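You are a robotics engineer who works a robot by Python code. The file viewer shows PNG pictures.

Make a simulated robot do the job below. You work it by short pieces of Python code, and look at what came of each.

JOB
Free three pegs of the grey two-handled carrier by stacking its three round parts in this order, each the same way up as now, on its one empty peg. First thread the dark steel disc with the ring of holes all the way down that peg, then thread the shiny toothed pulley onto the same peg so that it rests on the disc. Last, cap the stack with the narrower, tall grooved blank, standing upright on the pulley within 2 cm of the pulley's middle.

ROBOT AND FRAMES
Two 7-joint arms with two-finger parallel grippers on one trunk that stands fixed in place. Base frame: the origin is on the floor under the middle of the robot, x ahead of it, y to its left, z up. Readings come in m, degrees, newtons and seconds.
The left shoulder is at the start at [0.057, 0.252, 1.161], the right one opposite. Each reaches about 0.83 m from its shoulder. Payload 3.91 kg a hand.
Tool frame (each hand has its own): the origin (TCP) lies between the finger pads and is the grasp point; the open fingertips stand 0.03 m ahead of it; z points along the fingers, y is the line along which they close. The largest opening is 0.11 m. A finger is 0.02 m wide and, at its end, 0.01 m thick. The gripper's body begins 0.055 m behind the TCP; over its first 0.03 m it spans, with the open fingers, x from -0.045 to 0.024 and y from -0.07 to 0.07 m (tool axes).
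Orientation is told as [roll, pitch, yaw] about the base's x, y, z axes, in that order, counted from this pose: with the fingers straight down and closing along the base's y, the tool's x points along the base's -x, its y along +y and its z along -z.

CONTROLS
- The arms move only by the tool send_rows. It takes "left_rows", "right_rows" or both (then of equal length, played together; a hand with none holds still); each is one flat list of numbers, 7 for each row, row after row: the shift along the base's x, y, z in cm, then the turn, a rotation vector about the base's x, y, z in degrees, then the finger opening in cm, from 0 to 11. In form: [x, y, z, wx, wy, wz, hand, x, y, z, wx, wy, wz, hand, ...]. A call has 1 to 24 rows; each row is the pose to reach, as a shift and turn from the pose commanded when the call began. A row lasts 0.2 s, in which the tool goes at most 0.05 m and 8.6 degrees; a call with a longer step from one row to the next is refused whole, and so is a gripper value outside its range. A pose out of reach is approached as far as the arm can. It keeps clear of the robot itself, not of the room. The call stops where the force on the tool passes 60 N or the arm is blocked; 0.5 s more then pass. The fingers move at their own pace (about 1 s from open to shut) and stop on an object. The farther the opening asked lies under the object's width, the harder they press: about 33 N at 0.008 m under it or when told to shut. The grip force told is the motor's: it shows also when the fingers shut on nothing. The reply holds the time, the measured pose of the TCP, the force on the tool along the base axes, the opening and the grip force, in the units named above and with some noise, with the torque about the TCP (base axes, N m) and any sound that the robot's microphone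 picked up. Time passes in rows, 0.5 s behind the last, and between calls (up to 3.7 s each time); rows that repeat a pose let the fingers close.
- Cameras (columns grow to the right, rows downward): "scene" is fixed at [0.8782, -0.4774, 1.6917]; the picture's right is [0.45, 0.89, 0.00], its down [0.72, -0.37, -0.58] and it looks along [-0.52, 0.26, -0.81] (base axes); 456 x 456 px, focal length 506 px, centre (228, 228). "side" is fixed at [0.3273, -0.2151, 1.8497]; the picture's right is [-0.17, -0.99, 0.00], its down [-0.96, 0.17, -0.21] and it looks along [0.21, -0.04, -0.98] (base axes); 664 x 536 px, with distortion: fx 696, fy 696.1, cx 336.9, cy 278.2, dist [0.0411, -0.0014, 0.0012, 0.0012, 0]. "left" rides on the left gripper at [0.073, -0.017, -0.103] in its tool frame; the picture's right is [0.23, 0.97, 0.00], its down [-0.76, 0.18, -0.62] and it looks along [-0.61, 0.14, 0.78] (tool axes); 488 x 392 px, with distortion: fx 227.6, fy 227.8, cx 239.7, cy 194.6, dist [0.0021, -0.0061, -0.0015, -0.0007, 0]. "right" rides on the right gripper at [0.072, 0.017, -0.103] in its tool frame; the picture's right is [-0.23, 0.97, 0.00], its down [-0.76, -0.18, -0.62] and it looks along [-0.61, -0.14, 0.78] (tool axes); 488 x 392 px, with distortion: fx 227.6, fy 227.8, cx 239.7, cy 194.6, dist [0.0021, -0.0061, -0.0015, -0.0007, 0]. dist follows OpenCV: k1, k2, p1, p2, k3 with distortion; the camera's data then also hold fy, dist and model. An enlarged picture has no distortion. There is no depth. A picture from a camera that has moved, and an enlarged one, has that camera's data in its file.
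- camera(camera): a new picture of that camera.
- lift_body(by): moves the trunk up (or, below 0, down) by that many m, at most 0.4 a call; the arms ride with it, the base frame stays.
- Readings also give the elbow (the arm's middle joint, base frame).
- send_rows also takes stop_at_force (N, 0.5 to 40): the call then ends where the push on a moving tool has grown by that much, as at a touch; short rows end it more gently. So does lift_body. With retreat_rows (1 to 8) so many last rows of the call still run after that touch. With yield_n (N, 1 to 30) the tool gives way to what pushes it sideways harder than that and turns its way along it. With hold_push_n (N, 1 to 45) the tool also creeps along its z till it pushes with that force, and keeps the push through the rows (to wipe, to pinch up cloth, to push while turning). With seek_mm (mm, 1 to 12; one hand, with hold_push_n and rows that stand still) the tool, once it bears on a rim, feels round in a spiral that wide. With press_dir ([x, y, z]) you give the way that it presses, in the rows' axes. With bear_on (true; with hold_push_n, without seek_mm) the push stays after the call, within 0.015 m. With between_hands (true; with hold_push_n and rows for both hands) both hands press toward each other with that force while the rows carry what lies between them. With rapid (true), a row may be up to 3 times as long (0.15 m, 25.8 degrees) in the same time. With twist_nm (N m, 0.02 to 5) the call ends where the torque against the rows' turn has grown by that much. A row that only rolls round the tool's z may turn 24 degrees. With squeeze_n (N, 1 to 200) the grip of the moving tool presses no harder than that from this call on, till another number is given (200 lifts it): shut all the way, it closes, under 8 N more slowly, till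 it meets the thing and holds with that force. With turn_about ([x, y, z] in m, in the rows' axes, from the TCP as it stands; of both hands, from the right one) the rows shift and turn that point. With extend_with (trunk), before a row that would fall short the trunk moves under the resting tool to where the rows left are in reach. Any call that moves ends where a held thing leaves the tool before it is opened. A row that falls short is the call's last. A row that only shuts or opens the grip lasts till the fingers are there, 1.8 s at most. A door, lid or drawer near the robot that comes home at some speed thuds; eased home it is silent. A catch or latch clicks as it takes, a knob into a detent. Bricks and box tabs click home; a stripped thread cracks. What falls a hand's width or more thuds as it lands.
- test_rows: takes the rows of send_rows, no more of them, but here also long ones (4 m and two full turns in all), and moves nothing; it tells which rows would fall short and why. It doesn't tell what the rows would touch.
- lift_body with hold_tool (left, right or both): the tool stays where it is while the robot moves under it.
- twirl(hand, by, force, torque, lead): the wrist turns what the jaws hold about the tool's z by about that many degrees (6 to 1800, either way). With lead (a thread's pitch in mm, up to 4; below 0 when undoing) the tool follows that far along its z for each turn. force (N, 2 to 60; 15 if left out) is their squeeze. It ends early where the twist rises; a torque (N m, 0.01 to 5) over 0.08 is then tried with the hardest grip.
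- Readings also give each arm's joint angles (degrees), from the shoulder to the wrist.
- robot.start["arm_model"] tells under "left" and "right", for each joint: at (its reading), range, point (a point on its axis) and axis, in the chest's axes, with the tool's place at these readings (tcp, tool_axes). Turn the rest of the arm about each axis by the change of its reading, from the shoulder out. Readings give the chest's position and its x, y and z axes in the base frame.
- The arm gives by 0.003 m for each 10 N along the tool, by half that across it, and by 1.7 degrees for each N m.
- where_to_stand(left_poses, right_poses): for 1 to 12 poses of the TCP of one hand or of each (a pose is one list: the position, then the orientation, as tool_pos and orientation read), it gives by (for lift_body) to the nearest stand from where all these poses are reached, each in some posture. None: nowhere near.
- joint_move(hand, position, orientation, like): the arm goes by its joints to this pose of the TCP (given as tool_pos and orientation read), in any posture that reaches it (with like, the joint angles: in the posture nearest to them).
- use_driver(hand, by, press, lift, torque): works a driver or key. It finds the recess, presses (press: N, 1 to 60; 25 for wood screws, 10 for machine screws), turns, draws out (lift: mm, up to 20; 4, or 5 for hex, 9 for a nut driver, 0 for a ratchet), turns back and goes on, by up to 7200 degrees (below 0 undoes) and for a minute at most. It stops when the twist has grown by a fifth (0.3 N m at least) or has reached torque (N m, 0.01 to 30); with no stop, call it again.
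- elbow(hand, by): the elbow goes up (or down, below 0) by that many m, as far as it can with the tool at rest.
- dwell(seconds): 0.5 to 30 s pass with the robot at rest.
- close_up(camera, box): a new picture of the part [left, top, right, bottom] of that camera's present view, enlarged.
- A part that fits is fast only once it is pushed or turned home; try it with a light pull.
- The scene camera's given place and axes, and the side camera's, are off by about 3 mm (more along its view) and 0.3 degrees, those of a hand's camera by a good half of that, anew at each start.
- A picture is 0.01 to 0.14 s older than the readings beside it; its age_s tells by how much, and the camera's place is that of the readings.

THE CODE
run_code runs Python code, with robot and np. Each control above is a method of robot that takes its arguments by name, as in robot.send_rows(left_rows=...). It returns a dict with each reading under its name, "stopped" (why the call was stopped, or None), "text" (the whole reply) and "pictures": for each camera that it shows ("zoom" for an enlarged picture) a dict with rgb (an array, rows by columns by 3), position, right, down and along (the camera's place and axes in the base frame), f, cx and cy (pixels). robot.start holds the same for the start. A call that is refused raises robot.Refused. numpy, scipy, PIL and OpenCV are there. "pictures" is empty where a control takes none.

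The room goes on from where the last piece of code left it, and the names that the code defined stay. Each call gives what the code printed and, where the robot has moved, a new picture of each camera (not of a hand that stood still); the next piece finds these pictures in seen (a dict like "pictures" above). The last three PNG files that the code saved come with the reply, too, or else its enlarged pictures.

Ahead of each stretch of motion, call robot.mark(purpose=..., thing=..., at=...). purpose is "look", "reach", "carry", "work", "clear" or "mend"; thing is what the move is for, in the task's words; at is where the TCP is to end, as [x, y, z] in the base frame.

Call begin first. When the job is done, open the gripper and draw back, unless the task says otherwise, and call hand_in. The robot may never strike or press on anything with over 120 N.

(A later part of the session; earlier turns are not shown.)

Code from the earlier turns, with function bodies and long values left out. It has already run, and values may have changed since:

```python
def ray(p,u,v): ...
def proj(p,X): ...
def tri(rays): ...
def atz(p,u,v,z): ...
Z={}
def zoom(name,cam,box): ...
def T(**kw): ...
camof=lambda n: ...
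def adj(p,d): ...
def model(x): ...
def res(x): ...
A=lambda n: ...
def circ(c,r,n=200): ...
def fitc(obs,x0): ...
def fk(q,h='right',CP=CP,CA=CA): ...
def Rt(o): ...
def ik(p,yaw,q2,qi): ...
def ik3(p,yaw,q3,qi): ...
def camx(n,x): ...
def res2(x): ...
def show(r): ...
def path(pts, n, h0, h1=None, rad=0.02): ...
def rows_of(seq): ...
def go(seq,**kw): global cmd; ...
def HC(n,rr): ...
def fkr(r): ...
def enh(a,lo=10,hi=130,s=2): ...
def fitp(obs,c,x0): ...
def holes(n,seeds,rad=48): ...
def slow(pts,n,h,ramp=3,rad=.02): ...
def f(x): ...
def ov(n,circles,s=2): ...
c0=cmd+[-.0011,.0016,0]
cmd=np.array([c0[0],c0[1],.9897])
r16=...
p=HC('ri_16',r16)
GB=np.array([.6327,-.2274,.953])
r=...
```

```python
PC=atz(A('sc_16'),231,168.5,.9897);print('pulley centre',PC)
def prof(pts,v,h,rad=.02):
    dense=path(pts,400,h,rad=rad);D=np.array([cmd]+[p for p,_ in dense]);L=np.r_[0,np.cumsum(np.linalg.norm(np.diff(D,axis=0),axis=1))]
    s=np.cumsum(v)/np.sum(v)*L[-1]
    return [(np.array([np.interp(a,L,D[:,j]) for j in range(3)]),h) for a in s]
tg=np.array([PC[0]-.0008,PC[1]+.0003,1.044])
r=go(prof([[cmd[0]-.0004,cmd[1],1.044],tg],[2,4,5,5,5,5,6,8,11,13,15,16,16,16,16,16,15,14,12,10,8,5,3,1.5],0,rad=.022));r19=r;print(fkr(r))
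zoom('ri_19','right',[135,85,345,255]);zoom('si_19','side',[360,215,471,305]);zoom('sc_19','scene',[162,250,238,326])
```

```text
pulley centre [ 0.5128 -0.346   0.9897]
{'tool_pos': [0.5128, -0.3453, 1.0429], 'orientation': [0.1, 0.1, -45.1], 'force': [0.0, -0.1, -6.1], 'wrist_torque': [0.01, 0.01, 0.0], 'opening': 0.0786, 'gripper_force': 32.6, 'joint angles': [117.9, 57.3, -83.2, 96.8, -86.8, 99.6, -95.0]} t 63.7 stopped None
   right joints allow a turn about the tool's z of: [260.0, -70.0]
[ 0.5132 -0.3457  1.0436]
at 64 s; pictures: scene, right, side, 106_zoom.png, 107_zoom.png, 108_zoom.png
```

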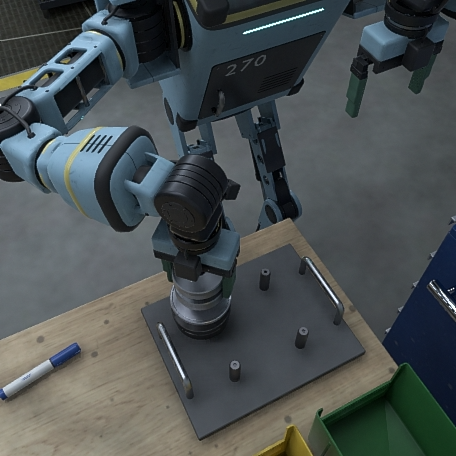

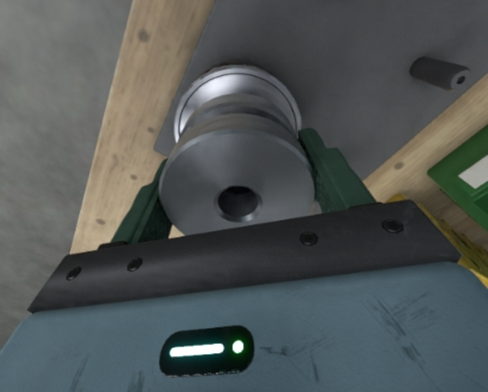

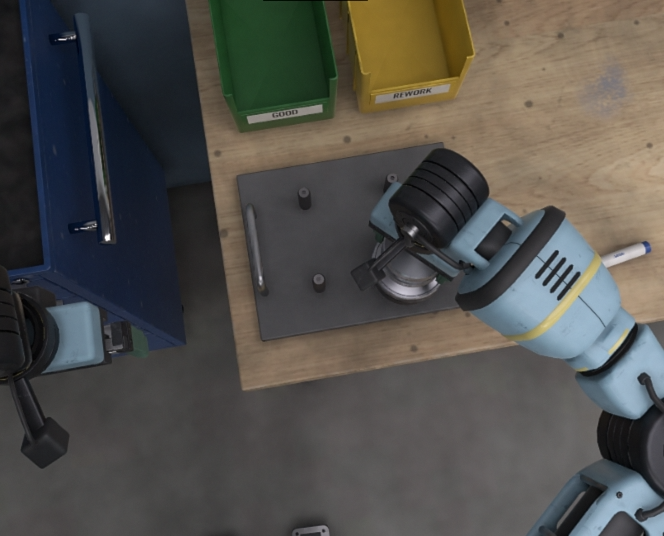

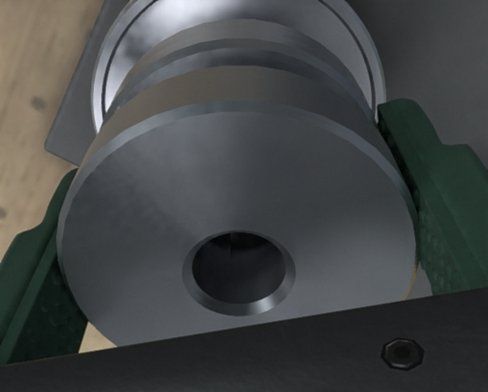

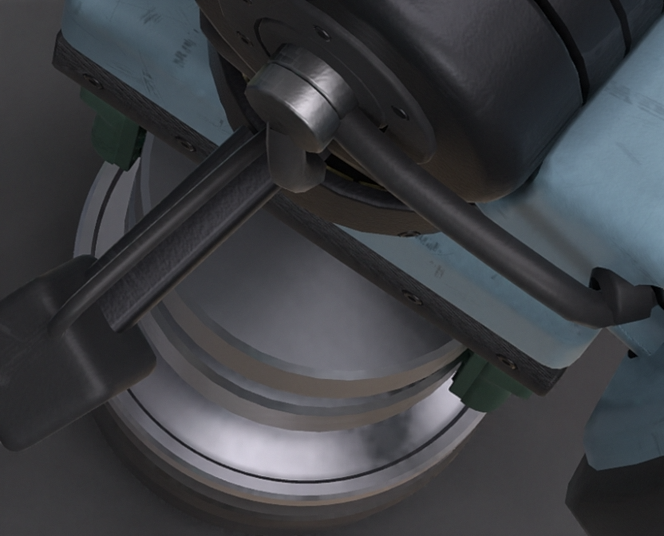

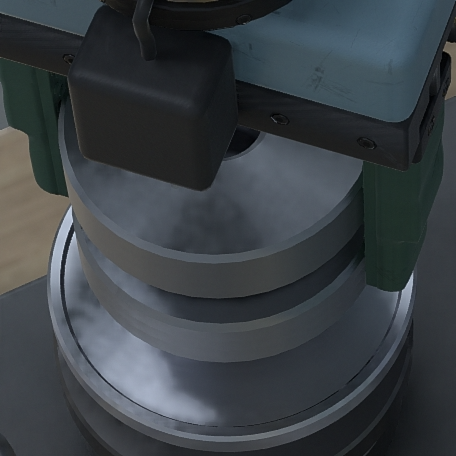

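```python
b,e=fitc([(A('si_19'),[(138,190),(335,380),(180,297),(450,345)]),(A('sc_19'),[(58,125),(215,263),(100,218),(340,222)])],[.513,-.347,1.06,.039]);print(b,e)
d=PC[:2]-b[:2];print(d)
if np.abs(d).max()<.003:
    c1=cmd+[d[0],d[1],0]
    r=go(slow([c1+[0,0,-.006],c1+[0,0,-.028]],12,0,ramp=2),stop_at_force=6);print(fkr(r));r20=r
    zoom('ri_20','right',[135,85,345,255]);zoom('sc_20','scene',[162,250,238,326])
```

```text
[ 0.5141 -0.3451  1.0606  0.0396] 0.0009115363750739902
[-0.0012 -0.0009]
{'tool_pos': [0.5113, -0.3462, 1.0277], 'orientation': [0.2, 0.1, -45.1], 'force': [0.8, -0.4, -5.6], 'wrist_torque': [-0.02, 0.06, 0.01], 'opening': 0.0786, 'gripper_force': 33.1, 'joint angles': [116.8, 58.0, -84.8, 97.5, -87.5, 97.2, -95.1]} t 66.1 stopped stopped in row 9 (right hand): the force on the tool changed by as much as was asked; the commanded pose now lies on the row's line, as far along as the tool got
   right joints allow a turn about the tool's z of: [260.0, -70.0]
   stopped in row 9 (right hand): the force on the tool changed by as much as was asked; the commanded pose now lies on the row's line, as far along as the tool got
[ 0.5108 -0.3459  1.0268]
at 66 s; pictures: scene, right, side, 111_zoom.png, 112_zoom.png
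```

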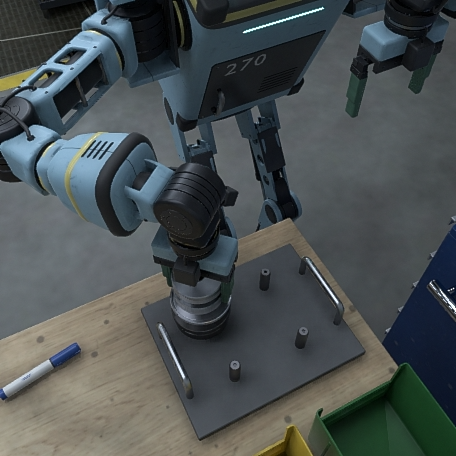

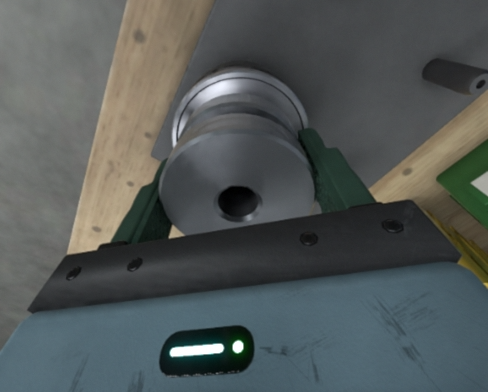

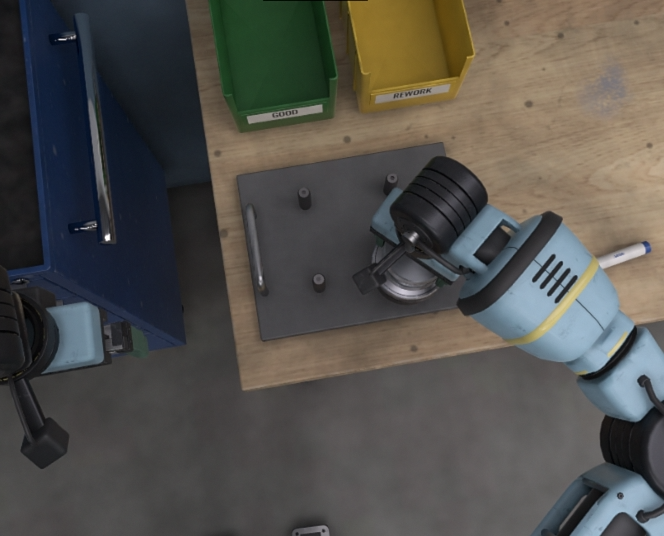

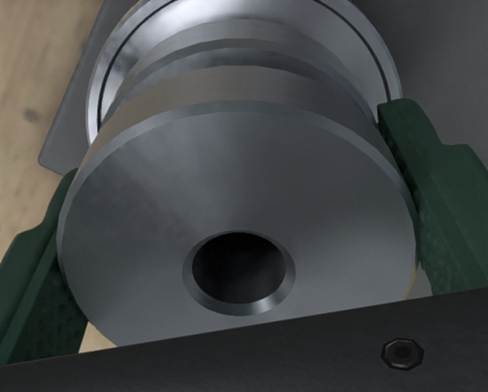

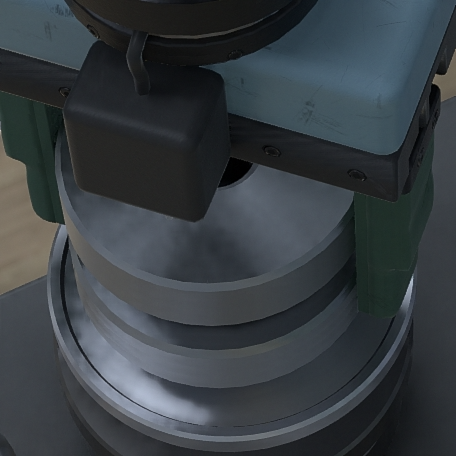

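```python
cmd=np.array([c1[0],c1[1],1.0275])
end=np.array([.43,-.43,1.16])
seq=path([[cmd[0],cmd[1],1.125],end],12,11,rad=.03)
print(robot.test_rows(right_rows=rows_of(seq))['text'])
robot.mark(purpose='clear',thing='tall grooved blank',at=end.tolist())
r=go([(cmd.copy(),11)])
if r['right_opening']>.105 and np.linalg.norm(r['right_force'])<3:
    r=go(seq)
    zoom('sc_21','scene',[157,248,247,343]);zoom('si_21','side',[355,215,475,312]);zoom('ri_21','right',[260,70,400,180])
```

```text
every row is in reach
{'tool_pos': [0.5116, -0.3462, 1.0278], 'orientation': [0.2, 0.1, -45.1], 'force': [-0.7, 0.1, -0.4], 'mean force': [-0.02, -0.19, -1.35], 'wrist_torque': [0.0, 0.03, 0.01], 'opening': 0.1102, 'gripper_force': 0.0, 'joint angles': [116.7, 57.9, -84.7, 97.4, -87.6, 97.2, -95.2]} t 66.7 stopped None
   right joints allow a turn about the tool's z of: [260.0, -70.0]
{'tool_pos': [0.4306, -0.4298, 1.1611], 'orientation': [0.3, 0.1, -45.1], 'force': [0.4, 0.7, 0.3], 'wrist_torque': [0.0, -0.01, 0.01], 'opening': 0.1102, 'gripper_force': 0.1, 'joint angles': [133.5, 71.0, -81.4, 101.1, -77.6, 114.9, -101.6]} t 69.5 stopped None
   right joints allow a turn about the tool's z of: [270.0, -70.0]
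at 70 s; pictures: scene, right, side, 117_zoom.png, 118_zoom.png, 119_zoom.png
```

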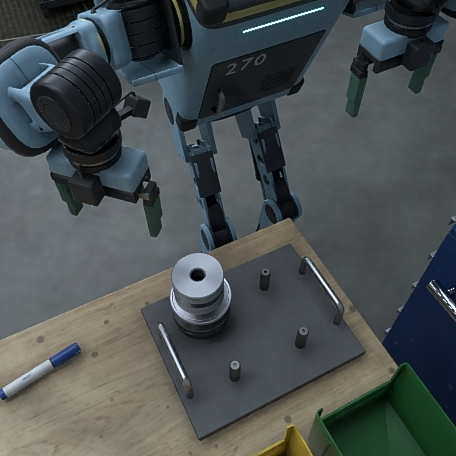

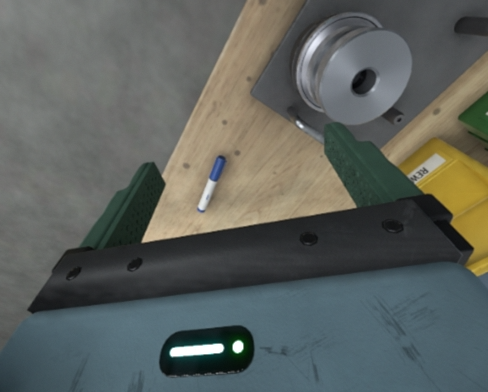

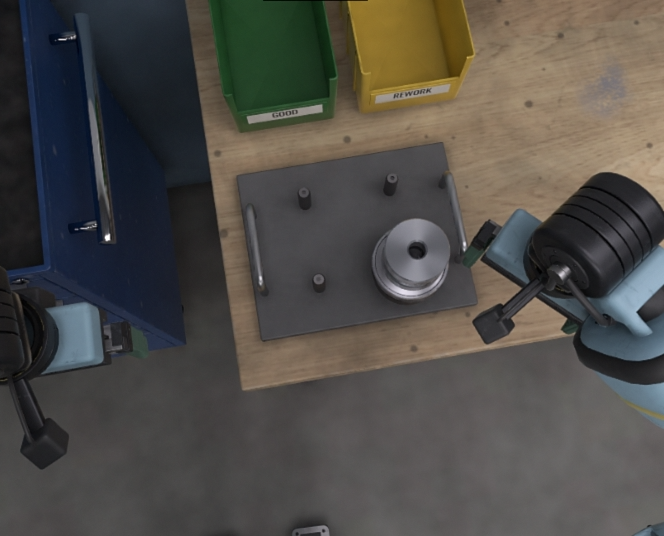

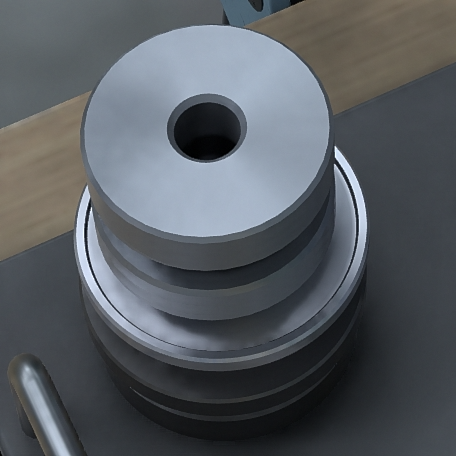

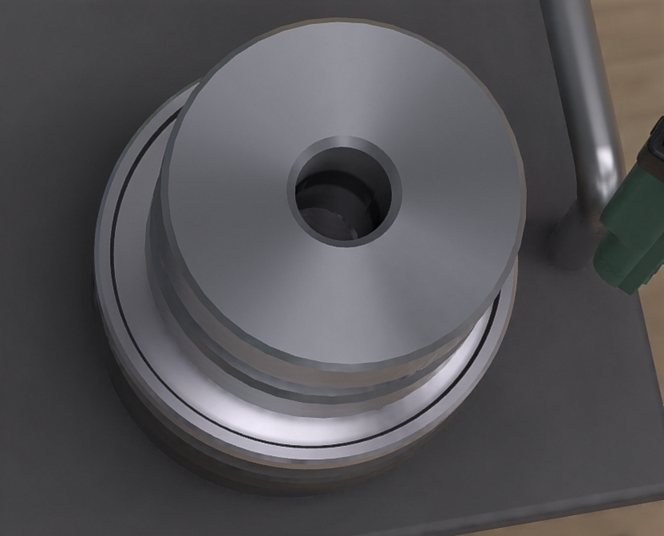

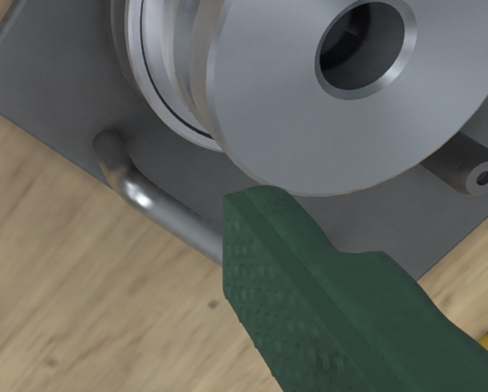

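```python
b=fitc([(A('si_21'),[(161,195),(526,195),(342,18),(344,372)]),(A('sc_21'),[(80,133),(335,135),(208,24),(208,243)])],[.513,-.347,1.04,.039]);print('blank top',b)
bb=fitc([(A('si_21'),[(145,240),(318,418),(195,365)]),(A('sc_21'),[(217,320),(130,285),(305,282)])],[.513,-.347,.99,.039]);print('blank bottom',bb)
p=fitc([(A('si_21'),[(94,255),(306,464),(517,270)]),(A('sc_21'),[(74,225),(369,225),(222,364)])],[.513,-.347,.98,.048]);print('pulley rim',p)
print('offset',np.linalg.norm(b[0][:2]-p[0][:2]))
```

```text
blank top (array([ 0.5119, -0.3472,  1.0444,  0.0393]), np.float64(0.0003241170500611623))
blank bottom (array([ 0.5117, -0.3463,  0.9898,  0.038 ]), np.float64(0.00041362270464323503))
pulley rim (array([ 0.513 , -0.3461,  0.9821,  0.0488]), np.float64(0.0001451540246319924))
offset 0.0015813318152483045
at 70 s; pictures: none, as the robot has not moved
```

Request:
hand_in()

```text
Handed in.
```

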